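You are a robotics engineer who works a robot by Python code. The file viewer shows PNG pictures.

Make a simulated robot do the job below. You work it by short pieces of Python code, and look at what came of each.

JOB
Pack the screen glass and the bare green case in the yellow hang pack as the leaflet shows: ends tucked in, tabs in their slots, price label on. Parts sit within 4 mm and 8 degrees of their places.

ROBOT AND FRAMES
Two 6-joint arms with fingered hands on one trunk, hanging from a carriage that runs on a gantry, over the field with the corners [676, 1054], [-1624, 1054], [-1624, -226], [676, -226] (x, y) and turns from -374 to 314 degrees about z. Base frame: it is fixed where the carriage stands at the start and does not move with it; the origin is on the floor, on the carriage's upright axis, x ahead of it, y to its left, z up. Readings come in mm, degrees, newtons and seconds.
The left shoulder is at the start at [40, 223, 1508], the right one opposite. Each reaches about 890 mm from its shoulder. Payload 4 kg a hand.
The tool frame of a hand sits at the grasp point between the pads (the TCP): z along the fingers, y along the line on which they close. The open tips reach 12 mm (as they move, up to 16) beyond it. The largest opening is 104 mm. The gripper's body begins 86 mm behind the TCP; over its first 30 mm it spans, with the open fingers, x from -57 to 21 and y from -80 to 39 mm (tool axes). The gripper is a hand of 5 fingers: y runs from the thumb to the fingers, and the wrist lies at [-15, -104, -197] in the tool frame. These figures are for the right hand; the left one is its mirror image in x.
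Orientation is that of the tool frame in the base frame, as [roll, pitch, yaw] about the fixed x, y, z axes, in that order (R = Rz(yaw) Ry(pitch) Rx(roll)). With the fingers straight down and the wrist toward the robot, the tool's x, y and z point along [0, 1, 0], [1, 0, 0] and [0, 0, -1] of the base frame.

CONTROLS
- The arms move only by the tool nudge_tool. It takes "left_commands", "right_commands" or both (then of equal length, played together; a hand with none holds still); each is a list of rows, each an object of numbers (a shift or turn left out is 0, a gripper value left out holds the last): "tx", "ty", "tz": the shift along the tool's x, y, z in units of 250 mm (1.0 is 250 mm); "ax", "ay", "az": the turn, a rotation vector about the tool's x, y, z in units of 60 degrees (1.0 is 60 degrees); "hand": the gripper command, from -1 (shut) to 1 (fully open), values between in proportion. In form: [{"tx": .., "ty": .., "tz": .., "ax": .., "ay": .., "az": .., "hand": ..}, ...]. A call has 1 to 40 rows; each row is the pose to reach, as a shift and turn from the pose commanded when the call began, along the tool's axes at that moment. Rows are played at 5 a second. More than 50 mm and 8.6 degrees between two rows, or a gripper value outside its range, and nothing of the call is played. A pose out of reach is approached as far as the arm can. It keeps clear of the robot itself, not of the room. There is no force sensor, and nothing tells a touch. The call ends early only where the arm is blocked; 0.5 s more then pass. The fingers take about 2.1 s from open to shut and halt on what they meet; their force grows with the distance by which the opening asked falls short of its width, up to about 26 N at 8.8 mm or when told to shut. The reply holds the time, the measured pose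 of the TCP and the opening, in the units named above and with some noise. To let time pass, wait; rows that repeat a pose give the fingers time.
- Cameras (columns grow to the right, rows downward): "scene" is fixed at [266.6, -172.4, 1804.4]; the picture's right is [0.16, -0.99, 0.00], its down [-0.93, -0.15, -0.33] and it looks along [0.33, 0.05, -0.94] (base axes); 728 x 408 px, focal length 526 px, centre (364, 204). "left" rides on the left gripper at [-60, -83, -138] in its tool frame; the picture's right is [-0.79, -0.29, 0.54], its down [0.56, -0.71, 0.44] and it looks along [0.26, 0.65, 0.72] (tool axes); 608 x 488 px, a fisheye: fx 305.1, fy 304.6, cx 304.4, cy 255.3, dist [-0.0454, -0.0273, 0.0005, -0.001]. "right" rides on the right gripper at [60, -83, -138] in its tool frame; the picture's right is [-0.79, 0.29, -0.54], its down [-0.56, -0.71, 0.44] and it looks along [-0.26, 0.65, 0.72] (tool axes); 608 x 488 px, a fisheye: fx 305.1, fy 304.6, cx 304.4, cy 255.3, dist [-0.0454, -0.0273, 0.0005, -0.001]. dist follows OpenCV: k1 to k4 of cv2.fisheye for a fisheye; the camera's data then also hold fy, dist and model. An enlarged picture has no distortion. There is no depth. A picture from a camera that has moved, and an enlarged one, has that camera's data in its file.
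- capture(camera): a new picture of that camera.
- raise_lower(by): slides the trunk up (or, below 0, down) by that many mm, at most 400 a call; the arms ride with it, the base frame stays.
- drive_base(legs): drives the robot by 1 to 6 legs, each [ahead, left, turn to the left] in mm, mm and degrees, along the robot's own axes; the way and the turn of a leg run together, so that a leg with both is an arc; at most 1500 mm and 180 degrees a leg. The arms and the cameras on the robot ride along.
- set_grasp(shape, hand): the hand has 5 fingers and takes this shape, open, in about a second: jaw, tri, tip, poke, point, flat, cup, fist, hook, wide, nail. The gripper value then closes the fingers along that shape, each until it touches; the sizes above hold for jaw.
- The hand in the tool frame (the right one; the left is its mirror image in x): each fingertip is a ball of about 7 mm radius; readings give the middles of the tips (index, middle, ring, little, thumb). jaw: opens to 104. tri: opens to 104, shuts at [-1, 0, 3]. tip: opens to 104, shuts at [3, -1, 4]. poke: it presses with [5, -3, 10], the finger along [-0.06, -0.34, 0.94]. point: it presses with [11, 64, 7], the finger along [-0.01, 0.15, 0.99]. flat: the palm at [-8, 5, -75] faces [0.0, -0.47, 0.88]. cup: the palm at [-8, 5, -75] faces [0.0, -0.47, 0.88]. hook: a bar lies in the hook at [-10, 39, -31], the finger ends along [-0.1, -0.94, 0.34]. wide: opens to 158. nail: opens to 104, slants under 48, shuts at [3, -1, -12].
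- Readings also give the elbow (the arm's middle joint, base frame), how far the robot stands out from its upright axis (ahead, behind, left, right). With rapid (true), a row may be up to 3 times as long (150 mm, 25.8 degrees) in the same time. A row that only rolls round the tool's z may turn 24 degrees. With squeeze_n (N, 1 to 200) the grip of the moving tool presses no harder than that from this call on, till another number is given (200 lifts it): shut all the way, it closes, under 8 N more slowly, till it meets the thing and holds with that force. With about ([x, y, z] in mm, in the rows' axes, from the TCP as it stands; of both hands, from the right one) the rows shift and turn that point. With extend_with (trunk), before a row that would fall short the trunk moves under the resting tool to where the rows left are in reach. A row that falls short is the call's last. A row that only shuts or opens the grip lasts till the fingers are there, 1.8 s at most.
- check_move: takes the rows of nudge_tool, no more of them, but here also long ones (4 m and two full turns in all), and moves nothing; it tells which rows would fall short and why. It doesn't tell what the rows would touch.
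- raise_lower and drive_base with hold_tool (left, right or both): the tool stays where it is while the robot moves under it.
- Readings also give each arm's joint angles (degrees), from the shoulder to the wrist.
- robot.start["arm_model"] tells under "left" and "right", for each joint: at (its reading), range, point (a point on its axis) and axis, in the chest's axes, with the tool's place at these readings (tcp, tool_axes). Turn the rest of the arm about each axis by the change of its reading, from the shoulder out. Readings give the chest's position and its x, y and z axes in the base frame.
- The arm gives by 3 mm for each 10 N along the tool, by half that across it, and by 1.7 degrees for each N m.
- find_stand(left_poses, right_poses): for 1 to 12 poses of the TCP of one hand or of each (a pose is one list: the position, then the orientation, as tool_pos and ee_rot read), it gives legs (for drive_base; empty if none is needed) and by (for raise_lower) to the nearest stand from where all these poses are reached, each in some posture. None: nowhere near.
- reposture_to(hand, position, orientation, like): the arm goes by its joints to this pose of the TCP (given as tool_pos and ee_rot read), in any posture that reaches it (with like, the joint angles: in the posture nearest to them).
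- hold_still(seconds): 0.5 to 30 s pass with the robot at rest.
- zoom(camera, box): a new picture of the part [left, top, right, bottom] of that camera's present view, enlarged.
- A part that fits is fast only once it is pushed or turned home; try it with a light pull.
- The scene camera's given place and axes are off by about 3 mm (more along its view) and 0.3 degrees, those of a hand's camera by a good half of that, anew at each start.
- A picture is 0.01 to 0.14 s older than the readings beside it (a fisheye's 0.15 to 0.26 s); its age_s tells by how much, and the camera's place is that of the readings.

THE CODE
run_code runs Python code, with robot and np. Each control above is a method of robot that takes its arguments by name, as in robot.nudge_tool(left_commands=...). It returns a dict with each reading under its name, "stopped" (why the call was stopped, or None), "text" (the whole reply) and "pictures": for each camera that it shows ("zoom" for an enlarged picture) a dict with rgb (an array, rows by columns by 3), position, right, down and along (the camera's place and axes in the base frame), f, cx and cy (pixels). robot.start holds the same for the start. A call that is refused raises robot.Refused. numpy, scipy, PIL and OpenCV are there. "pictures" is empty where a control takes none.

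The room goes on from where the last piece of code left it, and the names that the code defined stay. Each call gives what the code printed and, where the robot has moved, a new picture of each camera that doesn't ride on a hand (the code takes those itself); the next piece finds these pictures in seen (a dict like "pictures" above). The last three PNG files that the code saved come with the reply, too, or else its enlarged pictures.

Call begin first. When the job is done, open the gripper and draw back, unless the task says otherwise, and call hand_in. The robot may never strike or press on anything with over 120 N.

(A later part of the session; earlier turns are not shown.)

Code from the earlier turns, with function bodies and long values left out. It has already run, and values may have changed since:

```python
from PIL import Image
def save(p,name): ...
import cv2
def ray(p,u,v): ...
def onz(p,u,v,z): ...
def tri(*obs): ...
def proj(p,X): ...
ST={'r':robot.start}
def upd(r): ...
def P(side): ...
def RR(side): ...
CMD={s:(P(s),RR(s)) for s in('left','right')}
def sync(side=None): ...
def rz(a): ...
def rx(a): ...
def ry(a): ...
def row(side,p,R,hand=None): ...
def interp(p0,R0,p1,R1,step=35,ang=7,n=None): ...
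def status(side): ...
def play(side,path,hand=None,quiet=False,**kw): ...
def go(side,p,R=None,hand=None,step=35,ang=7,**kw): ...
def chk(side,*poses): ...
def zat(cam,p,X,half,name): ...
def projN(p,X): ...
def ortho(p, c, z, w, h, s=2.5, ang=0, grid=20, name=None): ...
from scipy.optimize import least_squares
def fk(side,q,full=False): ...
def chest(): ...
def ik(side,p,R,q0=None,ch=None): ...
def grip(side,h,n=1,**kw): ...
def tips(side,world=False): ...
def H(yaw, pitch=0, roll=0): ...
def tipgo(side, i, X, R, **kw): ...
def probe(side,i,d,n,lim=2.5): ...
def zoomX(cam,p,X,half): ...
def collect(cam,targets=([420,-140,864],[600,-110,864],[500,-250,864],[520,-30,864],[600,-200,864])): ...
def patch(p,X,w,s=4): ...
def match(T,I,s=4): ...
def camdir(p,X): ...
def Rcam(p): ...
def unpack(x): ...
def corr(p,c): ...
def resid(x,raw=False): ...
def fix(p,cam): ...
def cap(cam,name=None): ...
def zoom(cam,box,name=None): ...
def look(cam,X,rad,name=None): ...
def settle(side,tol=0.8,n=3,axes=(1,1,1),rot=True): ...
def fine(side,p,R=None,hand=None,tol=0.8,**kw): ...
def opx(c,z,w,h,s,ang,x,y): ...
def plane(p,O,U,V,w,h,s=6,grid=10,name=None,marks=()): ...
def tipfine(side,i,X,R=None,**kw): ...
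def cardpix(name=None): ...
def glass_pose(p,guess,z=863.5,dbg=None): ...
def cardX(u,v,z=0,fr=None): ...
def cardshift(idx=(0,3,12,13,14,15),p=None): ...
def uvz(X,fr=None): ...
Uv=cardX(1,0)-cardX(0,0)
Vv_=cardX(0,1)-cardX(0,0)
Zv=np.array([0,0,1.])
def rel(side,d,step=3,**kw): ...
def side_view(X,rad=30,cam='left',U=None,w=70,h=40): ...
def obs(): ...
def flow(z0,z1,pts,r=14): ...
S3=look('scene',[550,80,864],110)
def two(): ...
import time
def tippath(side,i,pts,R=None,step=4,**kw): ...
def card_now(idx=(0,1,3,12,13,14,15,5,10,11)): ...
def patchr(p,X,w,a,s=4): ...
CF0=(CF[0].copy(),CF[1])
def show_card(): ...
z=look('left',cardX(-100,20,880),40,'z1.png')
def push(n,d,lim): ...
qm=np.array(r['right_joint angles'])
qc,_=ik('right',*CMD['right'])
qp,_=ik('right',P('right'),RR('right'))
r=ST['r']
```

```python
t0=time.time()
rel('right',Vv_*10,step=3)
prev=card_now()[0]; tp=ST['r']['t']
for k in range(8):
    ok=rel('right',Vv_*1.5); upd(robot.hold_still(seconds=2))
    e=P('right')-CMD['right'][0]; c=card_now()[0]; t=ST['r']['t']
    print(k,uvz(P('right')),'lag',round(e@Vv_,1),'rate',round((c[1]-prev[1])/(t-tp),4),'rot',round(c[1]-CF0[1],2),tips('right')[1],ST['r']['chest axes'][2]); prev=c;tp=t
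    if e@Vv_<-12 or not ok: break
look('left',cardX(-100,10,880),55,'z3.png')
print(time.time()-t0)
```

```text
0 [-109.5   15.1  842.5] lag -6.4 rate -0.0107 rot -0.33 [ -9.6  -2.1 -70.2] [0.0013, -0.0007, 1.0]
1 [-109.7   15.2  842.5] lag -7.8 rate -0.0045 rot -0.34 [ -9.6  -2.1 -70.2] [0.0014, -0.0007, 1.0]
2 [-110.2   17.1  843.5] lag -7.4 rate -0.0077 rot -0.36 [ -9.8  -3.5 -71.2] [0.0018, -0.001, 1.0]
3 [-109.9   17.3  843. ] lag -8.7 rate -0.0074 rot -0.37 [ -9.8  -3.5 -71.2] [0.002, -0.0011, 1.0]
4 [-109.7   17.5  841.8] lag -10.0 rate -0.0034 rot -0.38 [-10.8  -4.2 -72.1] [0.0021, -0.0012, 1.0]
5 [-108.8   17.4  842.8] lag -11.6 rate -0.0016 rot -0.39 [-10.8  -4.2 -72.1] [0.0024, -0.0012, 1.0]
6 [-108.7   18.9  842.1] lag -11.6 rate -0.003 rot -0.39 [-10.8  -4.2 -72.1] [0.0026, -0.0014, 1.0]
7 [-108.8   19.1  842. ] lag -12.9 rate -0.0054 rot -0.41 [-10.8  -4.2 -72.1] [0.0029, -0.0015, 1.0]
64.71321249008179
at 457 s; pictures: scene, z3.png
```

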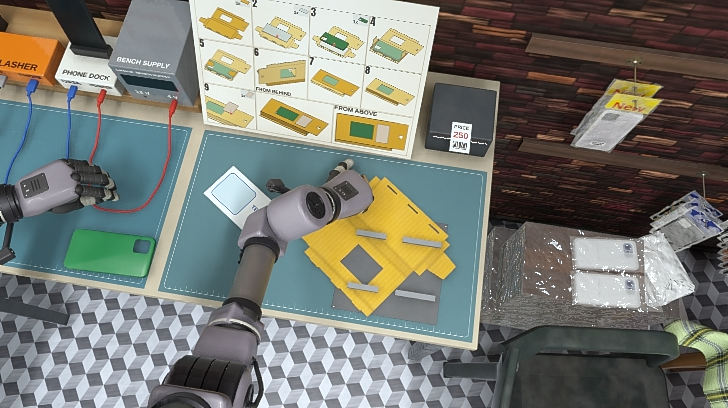

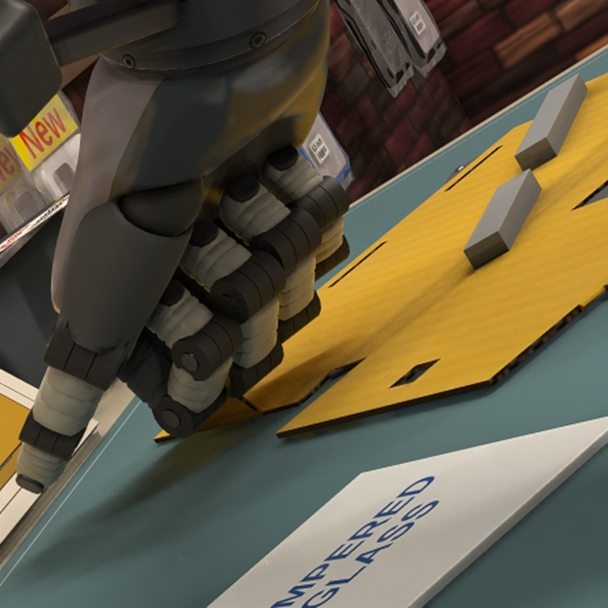

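```python
rel('right',-Vv_*16,step=2); rel('right',-Vv_*25,step=5); rel('right',Zv*70,step=12)
go('right',[470,-20,1000],H(0),quiet=True)
upd(robot.hold_still(seconds=1)); print(show_card())
look('scene',[520,-170,864],170,'z1.png'); look('left',cardX(-100,30,880),45,'z2.png')
```

```text
t: 463.4
left_tool_pos: [522.5, 322.5, 917.2]
left_ee_rot: [145.2, -0.2, 34.7]
left_grip_width: 0.1
left_shape: jaw
left_fingertips: [[-5.6, 3.9, 4.2], [10.5, 3.8, 3.6], [26.3, 4.0, -0.3], [43.9, 5.1, -11.9], [1.1, -0.6, 1.8]]
left_joint angles: [-8.2, 8.6, 0.0, 87.5, 83.9, -54.1, -90.5]
left_elbow: [136.2, 469.1, 1164.4]
right_tool_pos: [513.5, -41.3, 966.7]
right_ee_rot: [179.8, 0.2, 75.9]
right_grip_width: 0.2
right_shape: hook
right_fingertips: [[6.8, -1.7, -66.1], [-10.4, -3.6, -67.9], [-26.9, -5.6, -74.9], [-42.8, -4.4, -75.2], [38.8, 52.3, -42.6]]
right_joint angles: [-13.9, -11.6, 0.0, 106.4, -19.3, -55.8, 13.1]
right_elbow: [104.1, 41.0, 1173.0]
right hand out of reach, approached as far as the arm can: row 4 (row 4: the arm would meet the robot's body; short by 9.0 mm and 2.0 degrees)
right joints allow a turn about the tool's z of: [0.0, -130.0]
trunk travel left (down, up): [-680.0, 120.0]
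robot x, y, heading: [117.4, 199.8, -0.2]
stands out: [472.0, 94.0, 354.0, 304.0]
chest position: [113.9, 196.5, 1507.7]
chest axes: [[1.0, 0.0005, 0.0001], [-0.0005, 1.0, -0.0001], [-0.0001, 0.0001, 1.0]]
card d=(0.49,0.10) rot=-0.41 n=8 res=0.1
at 464 s; pictures: scene, z1.png, z2.png
```

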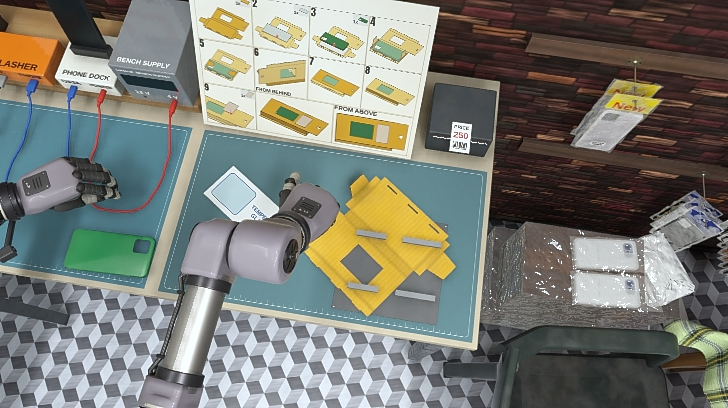

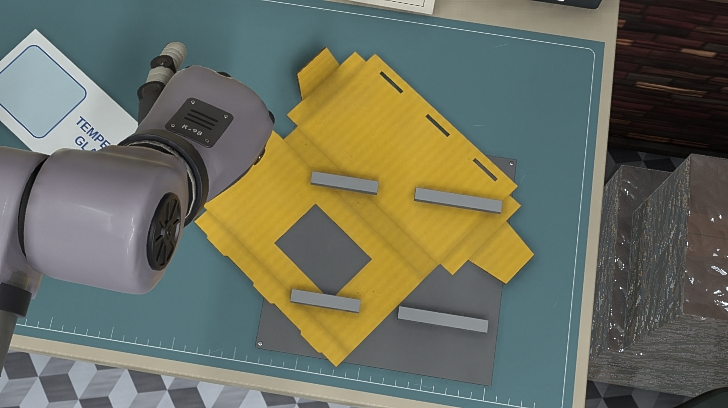

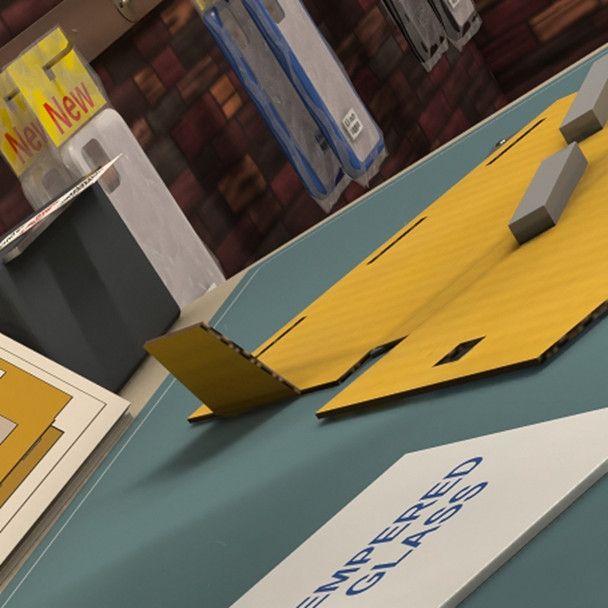

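```python
CF=card_now()[0]; Uv=cardX(1,0)-cardX(0,0);Vv_=cardX(0,1)-cardX(0,0)
upd(robot.set_grasp(shape='tri',hand='right'))
Rt=H(54.1,0)
go('right',cardX(-104,50,950),Rt,hand=0.0,quiet=True)
fine('right',cardX(-104,50,905),step=10)
fine('right',cardX(-103,50,886),step=4)
ims=[look('left',cardX(-100,30,880),45)['rgb']]
grip('right',-1,6,squeeze_n=200); status('right'); print(tips('right'))
ims.append(look('left',cardX(-100,30,880),45)['rgb'])
Image.fromarray(np.hstack(ims)).save('z1.png')
lp=cap('left')
def obs(): return [fix(zoomX('left',lp,X,45),'left') for X in (cardX(-105,-25,864),cardX(-20,-95,864),cardX(-90,70,864))]
g=glass_pose(S3,[550,80],z=863); gcs=[g[0]+rz(g[1]).apply([a*38.9,b*78,0]) for a,b in((-1,-1),(1,-1))]
STAT=gcs+[np.array(x) for x in ([428,-122.7,870.7],[438,-122.7,870.7],[527.5,-122.7,870.7],[537.5,-122.7,870.7],[537.5,-208.5,870.7],[395.5,-104,864.])]
MOV=[cardX(-122,-9,864),cardX(-122,-94,864),cardX(-111,-51.5,864),cardX(-86,-109.5,864),cardX(-100,91,864),cardX(-86,101.5,864),cardX(-27.5,-28,864),cardX(78,-109.5,864)]
def flow2(z0,z1,X,r=9):
    for a,b in zip(z0,z1):
        u,v=proj(a,X);u=int(u);v=int(v)
        if 42<u<566 and 42<v<566:
            T=cv2.GaussianBlur(a['rgb'],(0,0),1).astype(np.float32)[v-r:v+r+1,u-r:u+r+1];I=cv2.GaussianBlur(b['rgb'],(0,0),1).astype(np.float32)[v-r-30:v+r+31,u-r-30:u+r+31]
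            d,sc=match(T,I,1)
            if d is not None and sc>0.9: return a,d[:2]
    return None,None
def heave(z0,z1):
    A_=[];b_=[]
    def J(a,X):
        c=a['position'];E=np.eye(3); p0=proj(a,X)
        return np.stack([proj(a,X+e)-p0 for e in E]+[proj(a,X+np.cross(e,X-c)*1e-3)-p0 for e in E],1)
    for X in STAT:
        a,d=flow2(z0,z1,X)
        if a is not None: A_.append(J(a,X)/0.15);b_.append(d/0.15)
    A_=np.vstack(A_+[np.eye(6)/1.5]);b_=np.concatenate(b_+[np.zeros(6)])
    x=least_squares(lambda x:A_@x-b_,np.zeros(6),loss='soft_l1').x; out=[]
    for X in MOV:
        a,d=flow2(z0,z1,X)
        if a is None: out.append(None); continue
        Jx=J(a,X); d=d-Jx@x; out.append(round(float(d@Jx[:,2]/(Jx[:,2]@Jx[:,2])),2))
    return out
im=np.hstack([z['rgb'] for z in obs()]).copy(); o0=obs()
for k,z in enumerate(o0):
    for X in STAT+MOV:
        u,v=proj(z,X)
        if 0<u<608: cv2.circle(im,(int(u)+608*k,int(v)),9,(255,0,0),1)
Image.fromarray(im).save('z2.png')
```

```text
right pos [ 623.1 -112.2  905.6] rot [179.8  -0.1 144.1] w 50.5 err [-0.4  0.4  0.6] J [ 17.3  15.1   0.   66.1  49.1 -67.7 -68.8] t 469.8
right pos [ 622.6 -113.6  886.4] rot [179.8  -0.1 144.1] w 50.5 err [-0.4 -0.2  0.4] J [ 18.9  14.5   0.   60.3  49.8 -65.1 -72.5] t 471.3
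right pos [ 622.  -112.4  887.4] rot [179.8   0.1 144.3] w 0.0 err [-1.   1.   1.4] J [ 18.7  14.5   0.   60.9  49.5 -65.2 -72.4] t 475.0
[[  6.1   2.3   3.2]
 [-10.4   3.6   3.7]
 [-27.1  -4.5 -65.4]
 [-42.4  -7.6 -69.8]
 [  0.7  -6.5   2.6]]
at 475 s; pictures: scene, z1.png, z2.png
```

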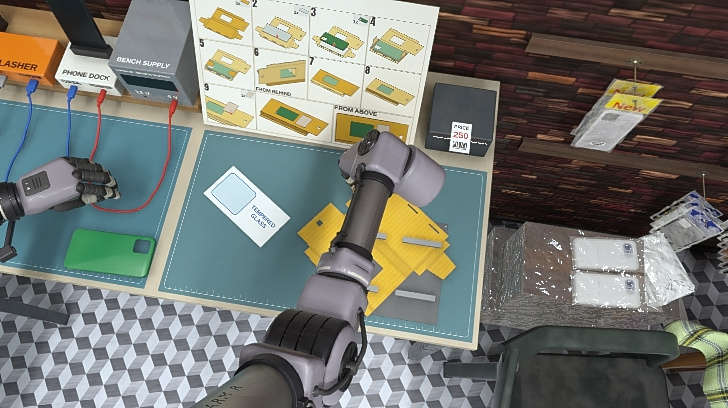

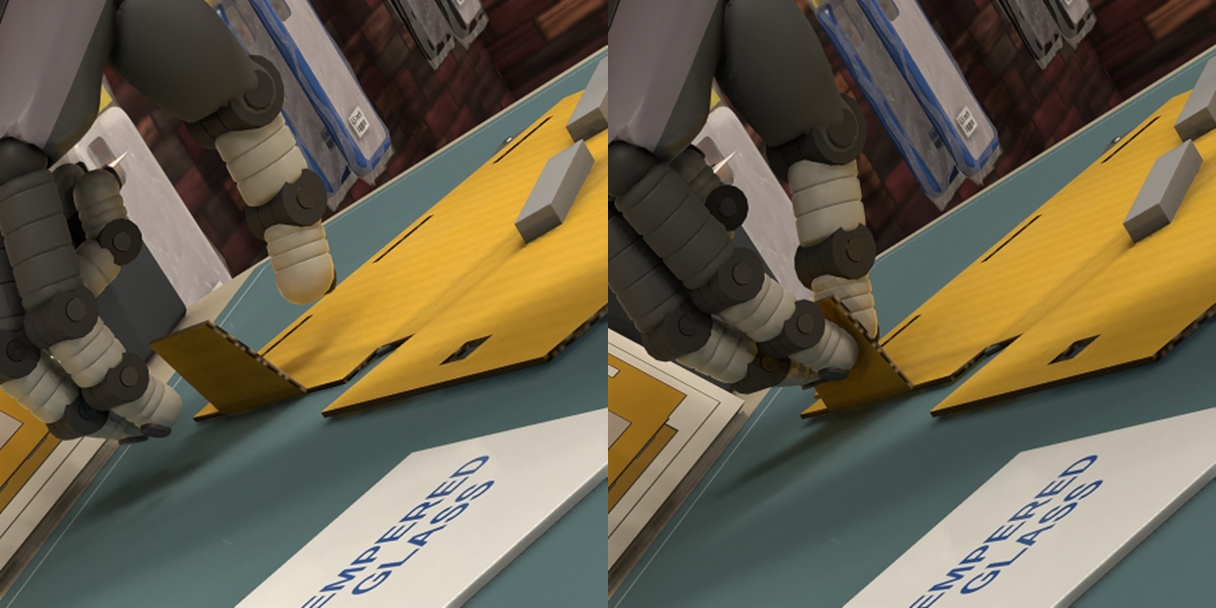

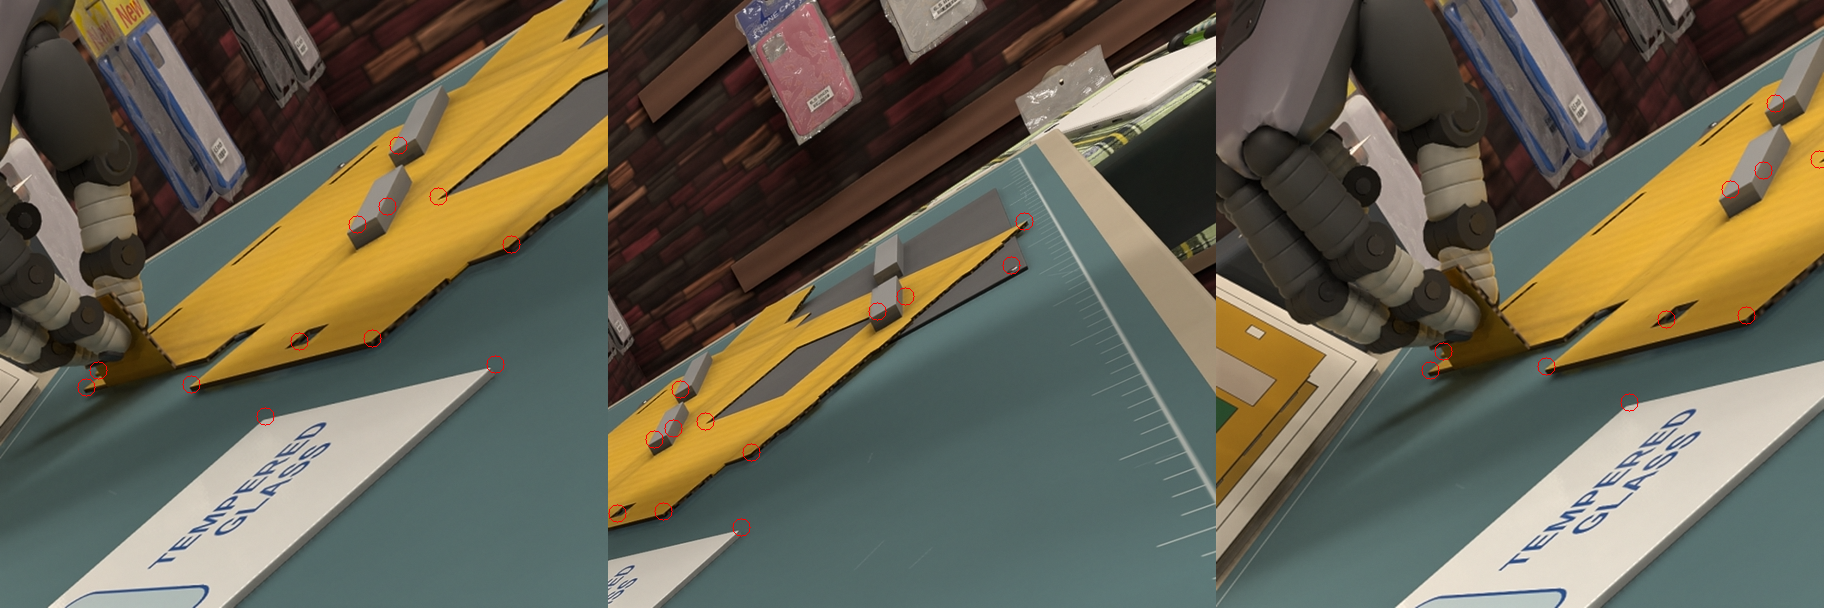

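```python
p0=CMD['right'][0].copy()
play('right',[(p0+Uv*14*(1-np.cos(a))+Zv*13*np.sin(a),Rt) for a in np.radians(np.arange(10,91,10))]); upd(robot.hold_still(seconds=0.5))
print(heave(o0,obs()))
for k in range(8):
    rel('right',Zv*1.5); upd(robot.hold_still(seconds=0.5))
    e=P('right')-CMD['right'][0]
    print(k,uvz(P('right')),'lag',round(e[2],1),tips('right')[[0,4]].tolist(),heave(o0,obs()))
    if e[2]<-9: break
look('left',cardX(-80,20,880),55,'z1.png')
```

```text
right pos [ 615.2 -122.2  899.2] rot [179.8   0.2 144.4] w 0.0 err [0.5 2.5 0.2] J [ 16.4  16.3   0.   65.8  50.7 -67.1 -70.4] t 477.1
[0.02, -0.02, -0.0, -0.02, None, None, -0.08, 0.09]
0 [-89.8  47.4 900.7] lag 0.2 [[6.1, 2.3, 3.2], [-0.5, -7.7, 1.9]] [0.02, 0.01, 0.06, 0.02, 3.17, None, 0.02, -0.04]
1 [-89.6  47.4 900.7] lag -1.3 [[6.1, 2.3, 3.2], [-0.5, -7.7, 1.9]] [0.0, 0.05, 0.07, 0.06, 2.96, None, -0.02, -0.06]
2 [-89.2  47.5 901.1] lag -2.4 [[6.1, 2.3, 3.2], [-0.5, -7.7, 1.9]] [0.09, 0.05, 0.03, 0.07, 3.16, None, 0.03, -0.04]
3 [-90.   49.  902.1] lag -2.9 [[6.1, 2.3, 3.2], [-0.5, -7.7, 1.9]] [-0.04, -0.05, 0.09, -0.04, 3.05, None, -0.02, -0.08]
4 [-90.1  48.9 902.5] lag -4.0 [[6.1, 2.3, 3.2], [-0.5, -7.7, 1.9]] [-0.01, -0.04, -0.03, -0.0, 3.06, None, 0.02, -0.03]
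5 [-88.7  48.3 902.7] lag -5.3 [[6.2, 2.7, 3.7], [-0.5, -7.7, 1.9]] [0.17, 0.01, 0.17, 0.01, 3.23, None, 0.04, 0.13]
6 [-88.   48.9 904.2] lag -5.3 [[6.2, 4.5, 3.9], [-0.5, -7.7, 1.9]] [0.09, 0.08, 0.1, -0.04, 3.18, None, -0.0, 0.0]
7 [-87.6  49.  904.8] lag -6.2 [[6.2, 4.5, 3.9], [-0.7, -7.5, 1.8]] [0.06, 0.02, 0.01, 0.03, 3.0, None, 0.08, -0.13]
at 486 s; pictures: scene, z1.png
```

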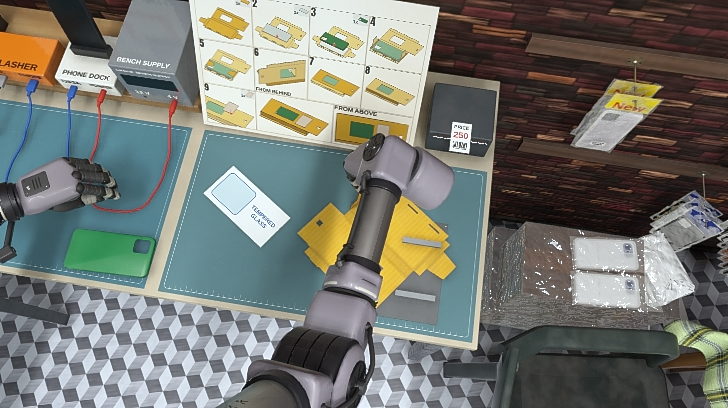

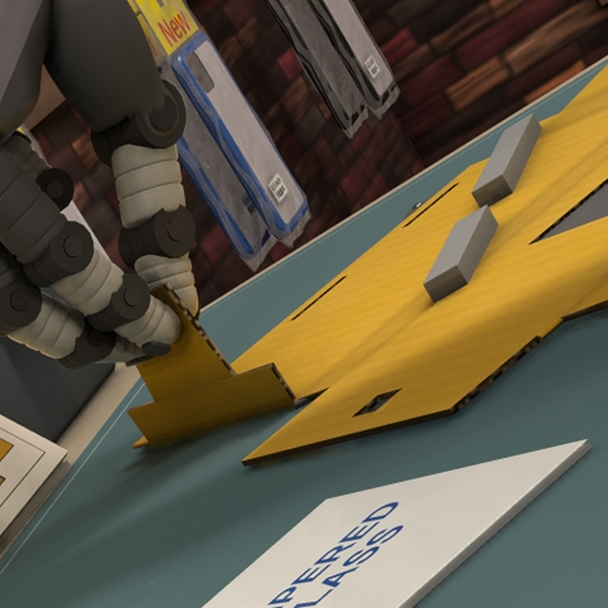

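```python
rel('right',-Zv*8,step=2); grip('right',0.0,4); rel('right',Zv*50,step=10)
upd(robot.set_grasp(shape='poke',hand='right'))
MOV=[cardX(-122,-9,864),cardX(-122,-94,864),cardX(-86,-109.5,864),cardX(-86,101.5,864),cardX(-27.5,-28,864),cardX(-27.5,-75,864),cardX(78,-109.5,864),cardX(-57,92.5,864)]
def presstest(u,v,R,n=3):
    tippath('right',0,[cardX(u,v,905)],R,step=25,quiet=True)
    tippath('right',0,[cardX(u,v,880)],R,step=10,quiet=True)
    go('right',cardX(u,v,873.5)-R.apply(tips('right')[0]),R,quiet=True,step=4); settle('right',1.0,2); upd(robot.hold_still(seconds=0.5))
    o0=obs()
    for k in range(n):
        rel('right',-Zv*(3 if k==0 else 1.5)); upd(robot.hold_still(seconds=0.5))
        print((u,v),uvz(tips('right',True)[0]),'lag',round(P('right')[2]-CMD['right'][0][2],1),heave(o0,obs()))
    rel('right',Zv*35,step=8)
Rk=H(15)
go('right',cardX(0,0,950),Rk,quiet=True)
presstest(36,-1,Rk); presstest(30,-18,Rk); presstest(10,40,Rk)
```

```text
(36, -1) [ 37.7  -1.7 870.2] lag 0.0 [-0.67, -0.94, -0.66, -1.04, -0.19, -0.39, 0.15, -1.03]
(36, -1) [ 38.   -1.  870.3] lag 1.4 [-1.22, -1.29, -0.9, -1.35, -0.34, -0.43, 0.48, -1.47]
(36, -1) [ 38.6  -1.3 870. ] lag 2.6 [-1.4, -1.46, -1.13, -1.34, -0.4, -0.54, 0.49, -1.29]
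(30, -18) [ 30.1 -21.2 872.6] lag 1.8 [0.19, -0.08, -0.12, -0.06, 0.1, 0.06, -0.02, -0.03]
(30, -18) [ 29.3 -20.  870.3] lag 1.0 [0.38, -0.03, -0.19, -0.19, 0.39, 0.21, 0.05, 0.06]
(30, -18) [ 29.1 -19.9 872.7] lag 4.1 [0.33, 0.14, -0.2, -0.33, 0.37, 0.34, 0.06, -0.08]
(10, 40) [  7.9  41.8 870.7] lag 0.2 [0.31, 0.63, 0.52, 0.79, -0.08, 0.16, -0.04, -0.04]
(10, 40) [  7.5  42.2 870.9] lag 1.9 [1.52, 2.23, 2.23, 2.64, 0.35, 0.64, -0.16, 1.52]
(10, 40) [  8.5  42.8 870. ] lag 3.1 [2.19, 3.06, 3.03, 3.51, 0.59, 1.02, -0.24, 2.23]
at 522 s; pictures: scene, 1085_zoom.png, 1086_zoom.png, 1087_zoom.png
```

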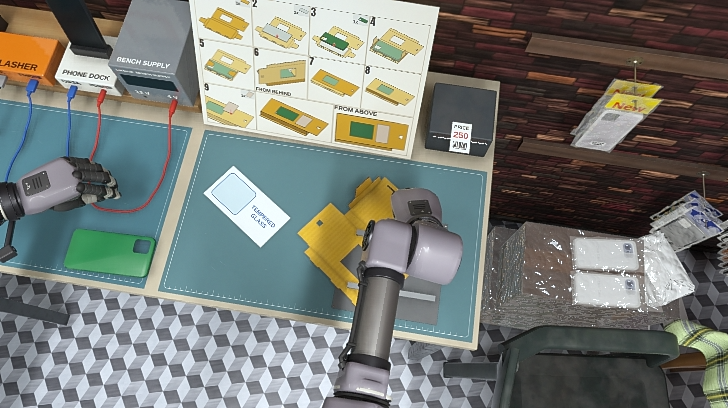

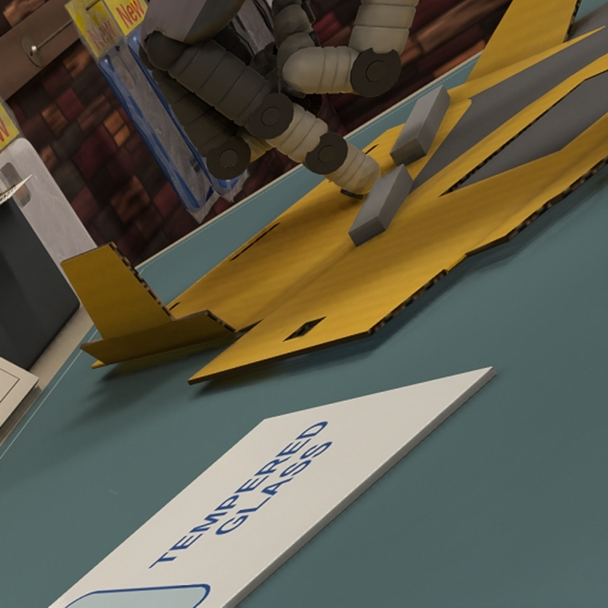

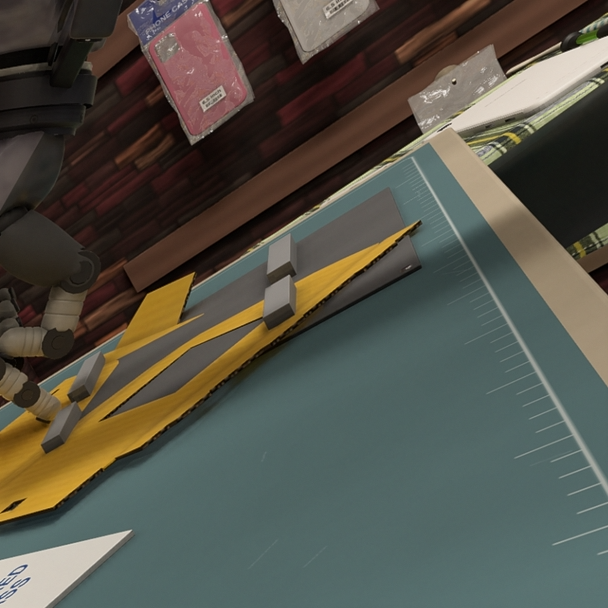

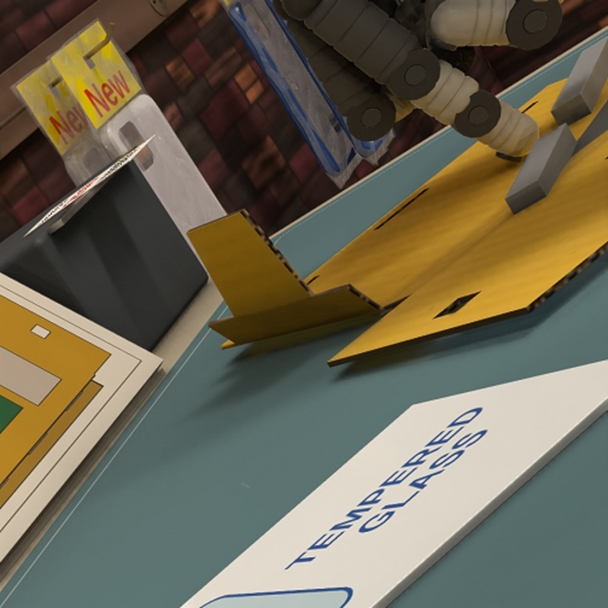

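```python
o_a=obs()
go('right',[520,-330,980],H(40),quiet=True); upd(robot.hold_still(seconds=0.5))
print(show_card())
o_b=obs()
Image.fromarray(np.hstack([z['rgb'] for z in o_b[:2]])).save('z1.png')
look('right',cardX(60,40,864),80,'z2.png')
```

```text
card d=(0.47,0.09) rot=-0.40 n=8 res=0.1
at 524 s; pictures: scene, z1.png, z2.png
```

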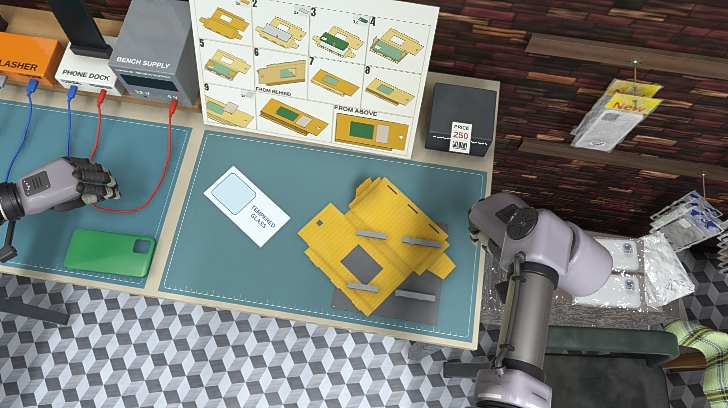

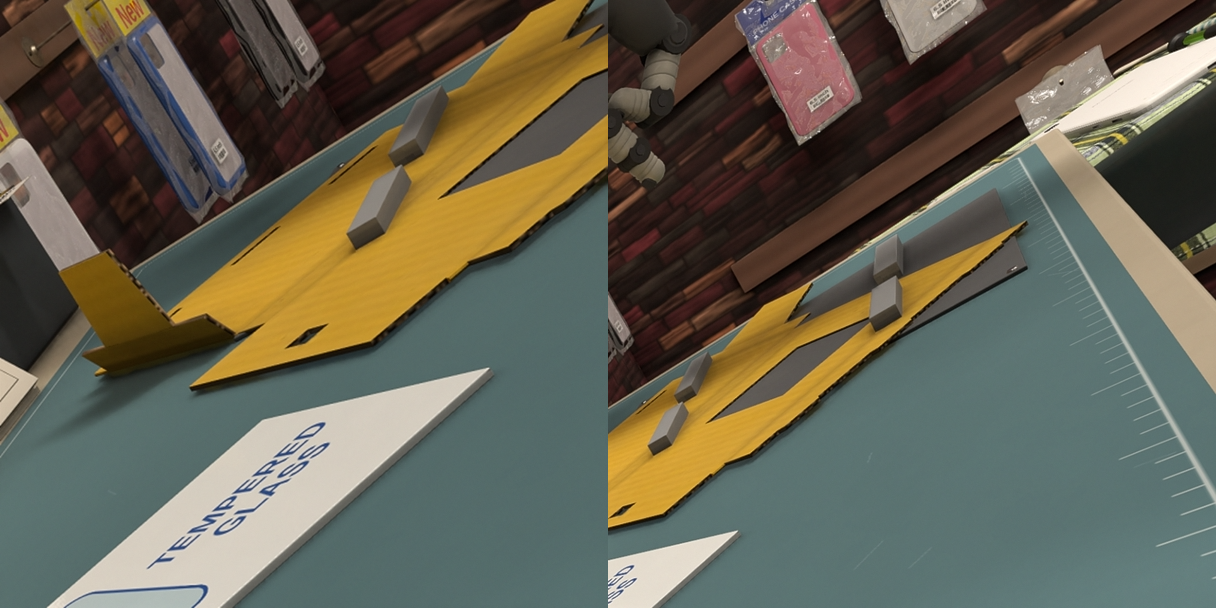

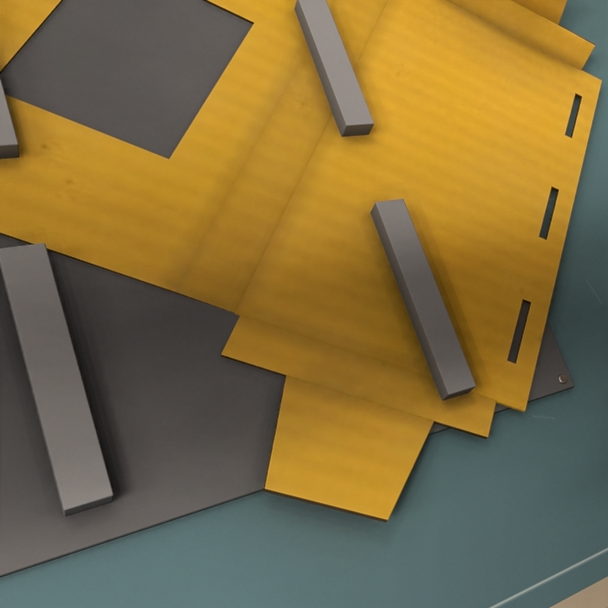

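```python
upd(robot.set_grasp(shape='hook',hand='right')); grip('right',-1,6)
Rk=H(15,-15)
KN=np.array([-10,19,-30.])   # middle finger's knuckle centre in the tool frame, about
def kgo(X,R,**kw): return go('right',np.array(X)-R.apply(KN),R,**kw)
kgo(cardX(0,62,930),Rk,quiet=True); kgo(cardX(0,62,885),Rk,step=10,quiet=True); settle('right'); upd(robot.hold_still(seconds=0.5))
o0=obs()
for k in range(12):
    rel('right',-Zv*2); upd(robot.hold_still(seconds=0.5)); o1=obs()
    lag=P('right')[2]-CMD['right'][0][2]
    print(k,uvz(P('right')+Rk.apply(KN)),'lag',round(lag,1),heave(o0,o1))
    if lag>6: break
Image.fromarray(np.hstack([z['rgb'] for z in o1[:2]])).save('z1.png')
```

```text
0 [ -0.1  62.3 883.6] lag 0.6 [0.01, 0.02, 0.01, 0.02, -0.01, -0.04, -0.03, 0.03]
1 [  0.4  62.8 881.2] lag 0.2 [0.02, 0.02, 0.02, 0.02, -0.01, -0.03, -0.03, 0.01]
2 [ -0.7  61.1 878.7] lag -0.3 [0.02, 0.02, -0.01, 0.05, -0.02, -0.04, -0.06, 0.05]
3 [  0.5  62.6 878.2] lag 1.2 [0.04, 0.03, 0.0, 0.07, -0.0, -0.01, -0.05, 0.08]
4 [ -0.5  63.6 876.3] lag 1.3 [0.01, 0.02, 0.01, 0.02, -0.01, -0.03, -0.03, 0.02]
5 [  0.1  62.8 874.9] lag 1.9 [0.0, 0.02, -0.0, 0.03, -0.01, -0.04, -0.03, 0.03]
6 [  0.5  63.1 873.2] lag 2.2 [0.01, 0.03, -0.01, 0.04, -0.01, -0.04, -0.03, 0.04]
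7 [  0.8  62.5 870.7] lag 1.7 [0.02, 0.03, -0.0, 0.05, -0.01, -0.04, -0.04, 0.06]
8 [ -0.7  63.9 868.6] lag 1.6 [0.27, 0.56, 0.39, 0.84, -0.0, 0.21, 0.07, 0.16]
9 [ -1.1  64.1 868.4] lag 3.4 [1.65, 2.3, 2.4, 2.88, 0.41, 0.81, -0.05, 1.34]
10 [ -1.2  64.6 867.7] lag 4.7 [2.31, 3.15, 3.05, 3.6, 0.65, 1.13, -0.2, 2.11]
11 [ -0.6  66.5 867.1] lag 6.1 [2.48, 3.29, 3.18, 3.72, 0.67, 1.23, -0.33, 1.99]
at 547 s; pictures: scene, z1.png
```

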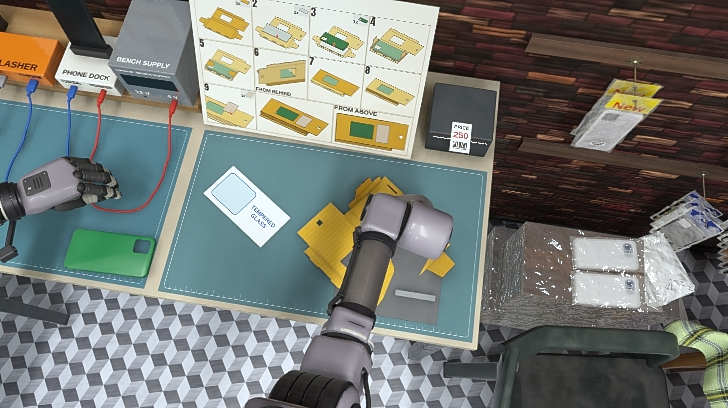

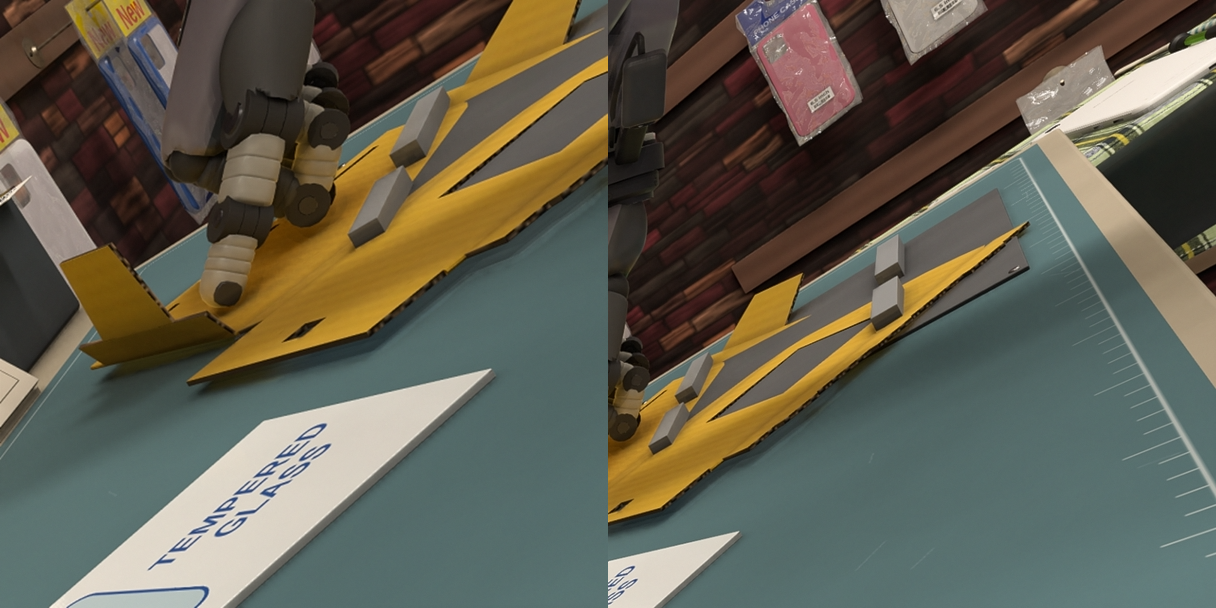

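```python
rel('right',Zv*12,step=2); rel('right',Zv*45,step=12)
upd(robot.set_grasp(shape='poke',hand='right'))
IM=[]
def presstest(u,v,R,z=864,depth=6.5):
    tippath('right',0,[cardX(u,v,905)],R,step=25,quiet=True)
    tippath('right',0,[cardX(u,v,z+16)],R,step=10,quiet=True)
    go('right',cardX(u,v,z+10)-R.apply(tips('right')[0]),R,quiet=True,step=4); settle('right',1.0,2); upd(robot.hold_still(seconds=0.5))
    o0=obs()
    rel('right',-Zv*depth,step=2); upd(robot.hold_still(seconds=0.5)); o1=obs()
    print((u,v),uvz(tips('right',True)[0]),'lag',round(P('right')[2]-CMD['right'][0][2],1),heave(o0,o1)); IM.append(np.hstack([o1[0]['rgb'][:450],o1[1]['rgb'][150:]if False else o1[1]['rgb'][150:600]]))
    rel('right',Zv*35,step=8)
Rk=H(15)
for u,v in ((-55,70),(65,22),(86,25),(108,50),(60,-102),(62,-35)): presstest(u,v,Rk)
print(show_card())
Image.fromarray(np.vstack([np.hstack(IM[0:2]),np.hstack(IM[2:4]),np.hstack(IM[4:6])])).resize((1824,1012)).save('z1.png')
```

```text
(-55, 70) [-54.6  73.5 871.4] lag 3.1 [0.51, 0.54, 0.45, 0.99, 0.01, 0.2, -0.08, 0.21]
(65, 22) [ 65.7  21.6 868.7] lag 0.3 [0.31, 0.53, 0.42, 0.89, 0.11, 0.19, 0.07, 0.31]
(86, 25) [ 85.8  24.1 872.7] lag 3.3 [-0.38, -0.38, -0.37, -1.09, -0.05, -0.23, 0.02, -0.15]
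(108, 50) [106.6  53.1 872.1] lag 3.6 [-0.02, -0.02, -0.01, -0.03, 0.05, 0.03, -0.02, -0.13]
(60, -102) [  62.3 -101.   871.2] lag 2.9 [-0.54, -1.25, -0.39, -0.94, -0.15, -0.58, 0.3, -1.03]
(62, -35) [ 61.6 -34.2 870.9] lag 3.0 [0.35, -0.05, -0.07, -0.1, 0.31, 0.11, -0.01, -0.15]
card d=(0.49,0.07) rot=-0.36 n=5 res=0.1
at 598 s; pictures: scene, z1.png
```

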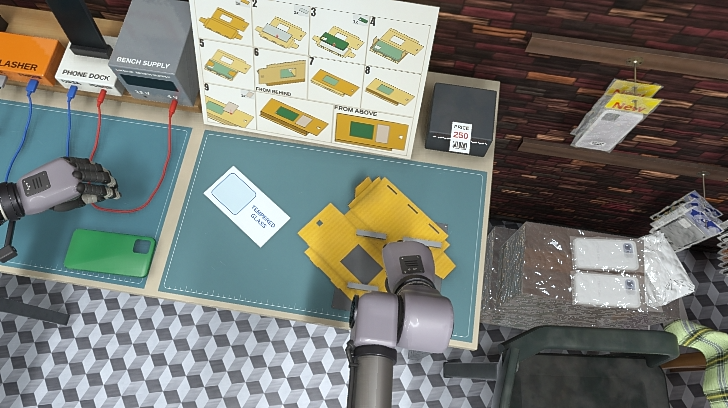

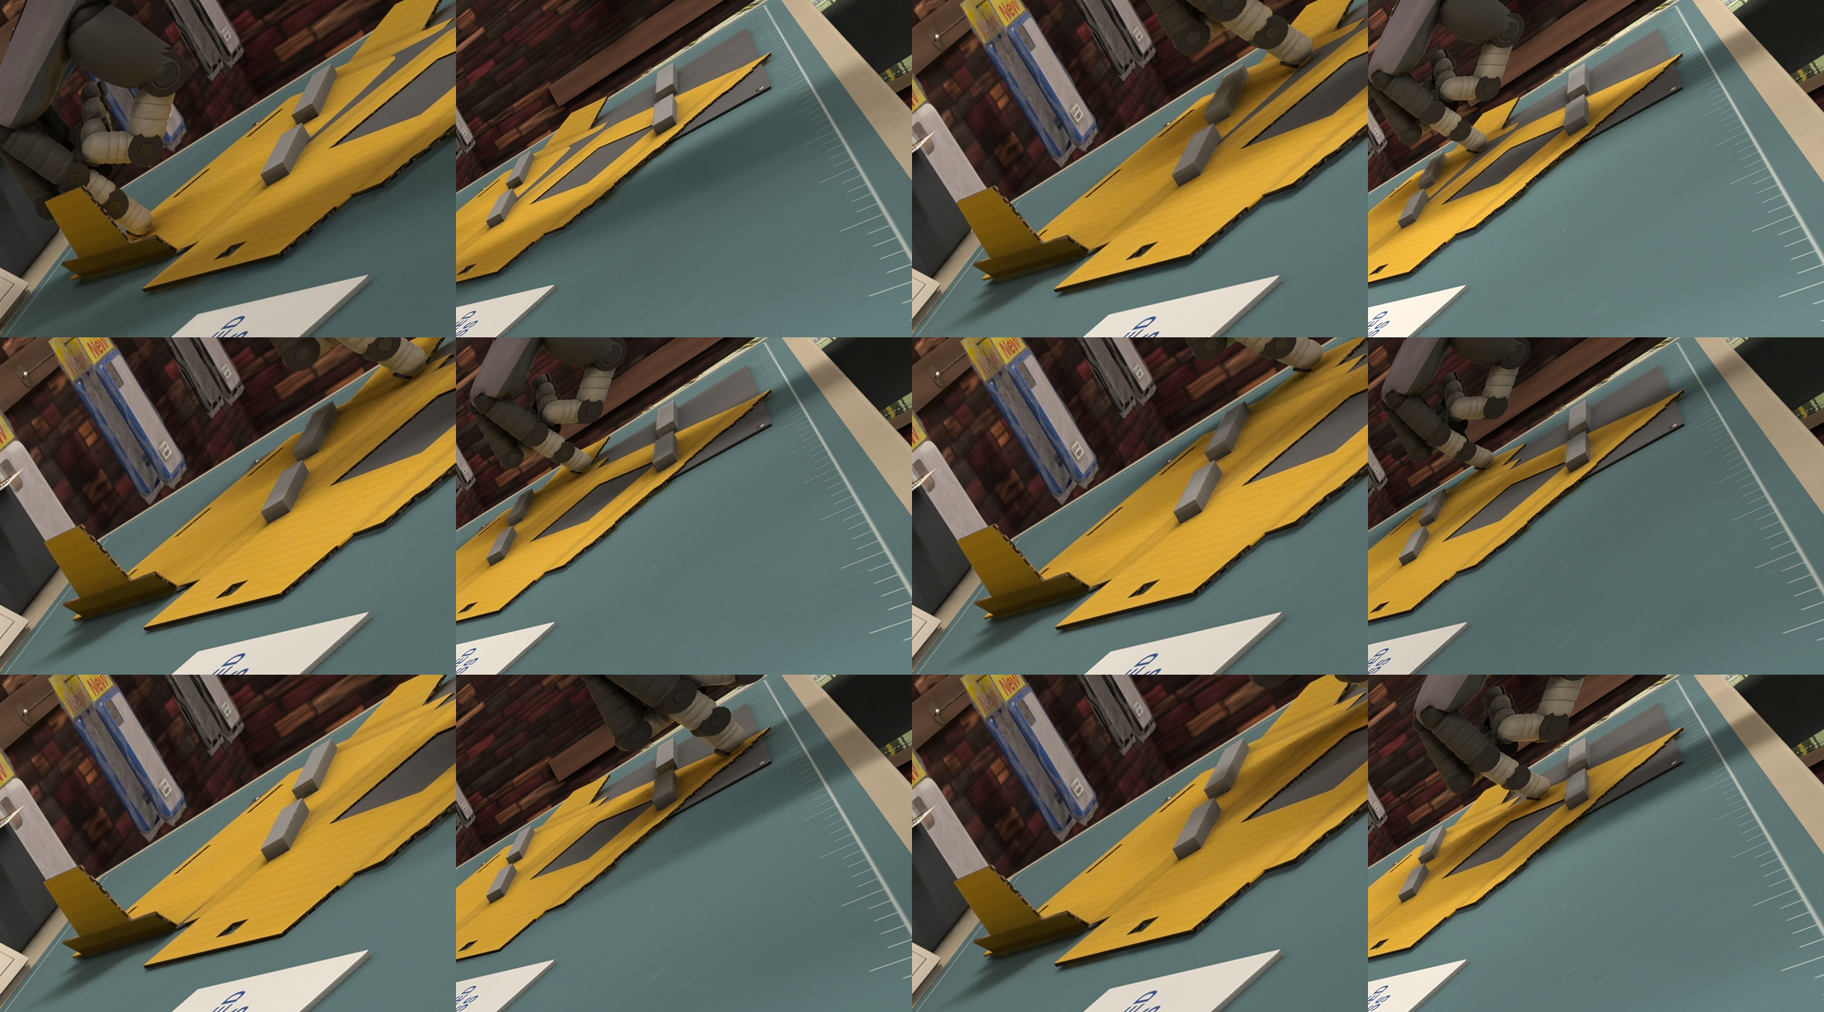

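```python
def ramp(u,v,R,n=6,z=864,lim=7):
    tippath('right',0,[cardX(u,v,925)],R,step=25,quiet=True)
    tippath('right',0,[cardX(u,v,z+16)],R,step=10,quiet=True)
    go('right',cardX(u,v,z+10)-R.apply(tips('right')[0]),R,quiet=True,step=4); settle('right',1.0,2); upd(robot.hold_still(seconds=0.5))
    o0=obs()
    for k in range(n):
        rel('right',-Zv*(3 if k==0 else 1.6)); upd(robot.hold_still(seconds=0.4)); lag=P('right')[2]-CMD['right'][0][2]
        print((u,v),uvz(tips('right',True)[0]),'lag',round(lag,1),heave(o0,obs()))
        if lag>lim: break
    rel('right',Zv*55,step=8)
ramp(-50,80,H(15)); ramp(-112,-70,H(30))
```

```text
Traceback (most recent call last):
  File "code80", line 12, in <module>
    ramp(-50,80,H(15)); ramp(-112,-70,H(30))
    ~~~~^^^^^^^^^^^^^^
  File "code80", line 8, in ramp
    rel('right',-Zv*(3 if k==0 else 1.6)); upd(robot.hold_still(seconds=0.4)); lag=P('right')[2]-CMD['right'][0][2]
                                               ~~~~~~~~~~~~~~~~^^^^^^^^^^^^^
Refused: 0.4 is not a number from 0.5 to 30
at 604 s; pictures: scene, 1270_zoom.png, 1271_zoom.png, 1272_zoom.png
```

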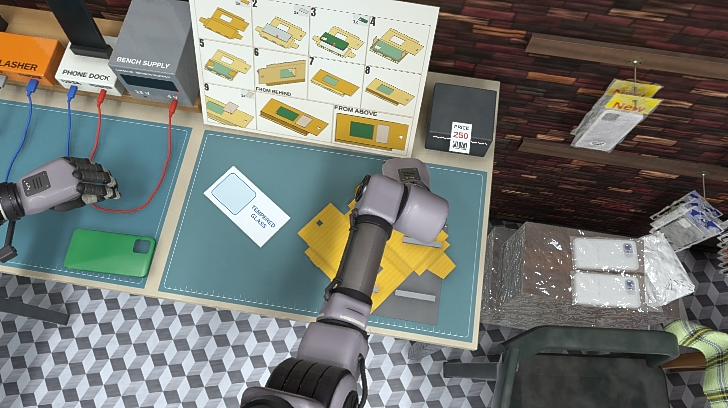

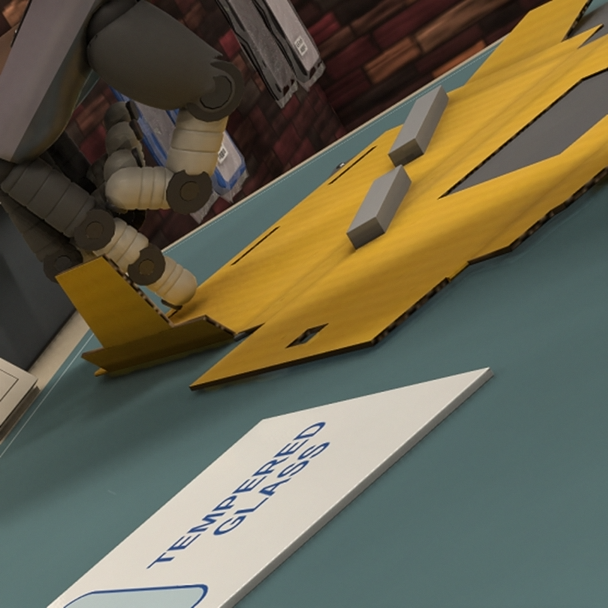

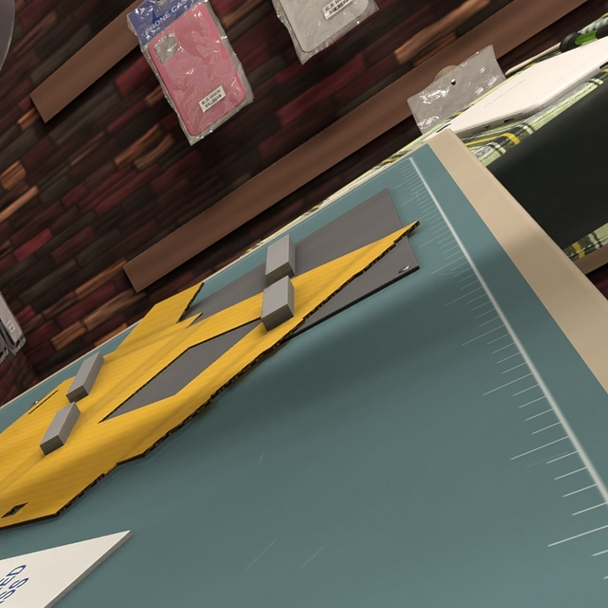

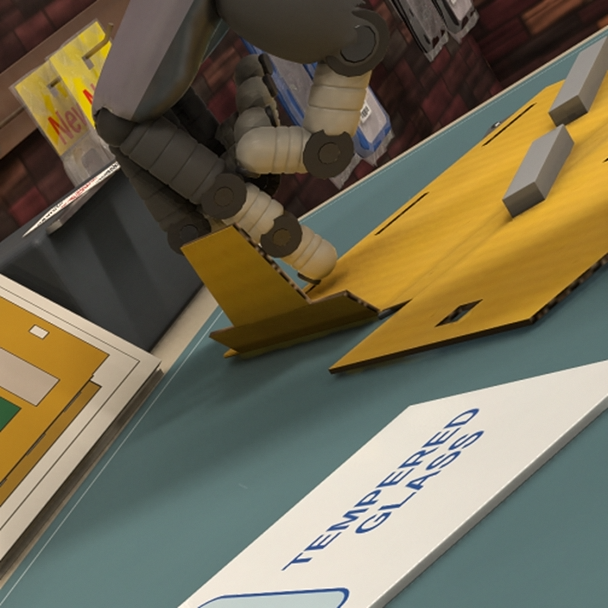

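```python
rel('right',Zv*12,step=6)
def ramp(u,v,R,n=6,z=864,lim=7,hi=925):
    if hi: tippath('right',0,[cardX(u,v,hi)],R,step=25,quiet=True)
    tippath('right',0,[cardX(u,v,z+16)],R,step=10,quiet=True)
    go('right',cardX(u,v,z+10)-R.apply(tips('right')[0]),R,quiet=True,step=4); settle('right',1.0,2); upd(robot.hold_still(seconds=0.5))
    o0=obs()
    for k in range(n):
        rel('right',-Zv*(3 if k==0 else 1.6)); upd(robot.hold_still(seconds=0.5)); lag=P('right')[2]-CMD['right'][0][2]
        print((u,v),uvz(tips('right',True)[0]),'lag',round(lag,1),heave(o0,obs()))
        if lag>lim: break
    rel('right',Zv*62,step=8)
ramp(-50,80,H(15),hi=None); ramp(-112,-70,H(30))
```

```text
(-50, 80) [-49.7  78.4 872.3] lag 1.3 [-0.02, -0.0, 0.0, -0.03, -0.02, -0.01, -0.01, -0.09]
(-50, 80) [-50.2  80.4 871.3] lag 1.8 [0.33, 0.57, 0.56, 0.89, 0.05, 0.21, -0.03, 0.09]
(-50, 80) [-50.3  79.7 874. ] lag 5.0 [1.71, 2.47, 2.54, None, 0.37, 0.75, -0.17, 1.27]
(-50, 80) [-49.4  79.4 873.9] lag 6.7 [2.4, 3.16, 3.2, None, 0.66, 1.08, -0.31, 2.06]
(-50, 80) [-49.1  79.3 874. ] lag 8.4 [2.44, 3.2, 3.24, None, 0.63, 1.17, -0.17, 1.74]
(-112, -70) [-112.5  -70.7  870.9] lag -0.1 [0.19, -0.04, 0.04, -0.01, 0.18, 0.05, -0.08, -0.23]
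(-112, -70) [-112.3  -70.9  870.8] lag 1.4 [0.31, -0.18, -0.2, -0.25, 0.36, 0.06, -0.09, -0.26]
(-112, -70) [-111.6  -68.7  871.2] lag 3.9 [0.38, 0.13, -0.23, -0.15, 0.44, 0.43, -0.07, -0.51]
(-112, -70) [-112.2  -68.9  870.7] lag 4.9 [0.47, 0.39, -0.23, -0.12, 0.48, 0.48, -0.1, -0.54]
(-112, -70) [-112.8  -69.9  871.4] lag 6.1 [0.4, 0.35, -0.23, -0.17, 0.44, 0.53, -0.06, None]
(-112, -70) [-112.9  -69.9  871.6] lag 7.9 [0.4, 0.37, -0.24, -0.12, 0.48, 0.48, -0.06, None]
at 630 s; pictures: scene, 1346_zoom.png, 1347_zoom.png, 1348_zoom.png
```

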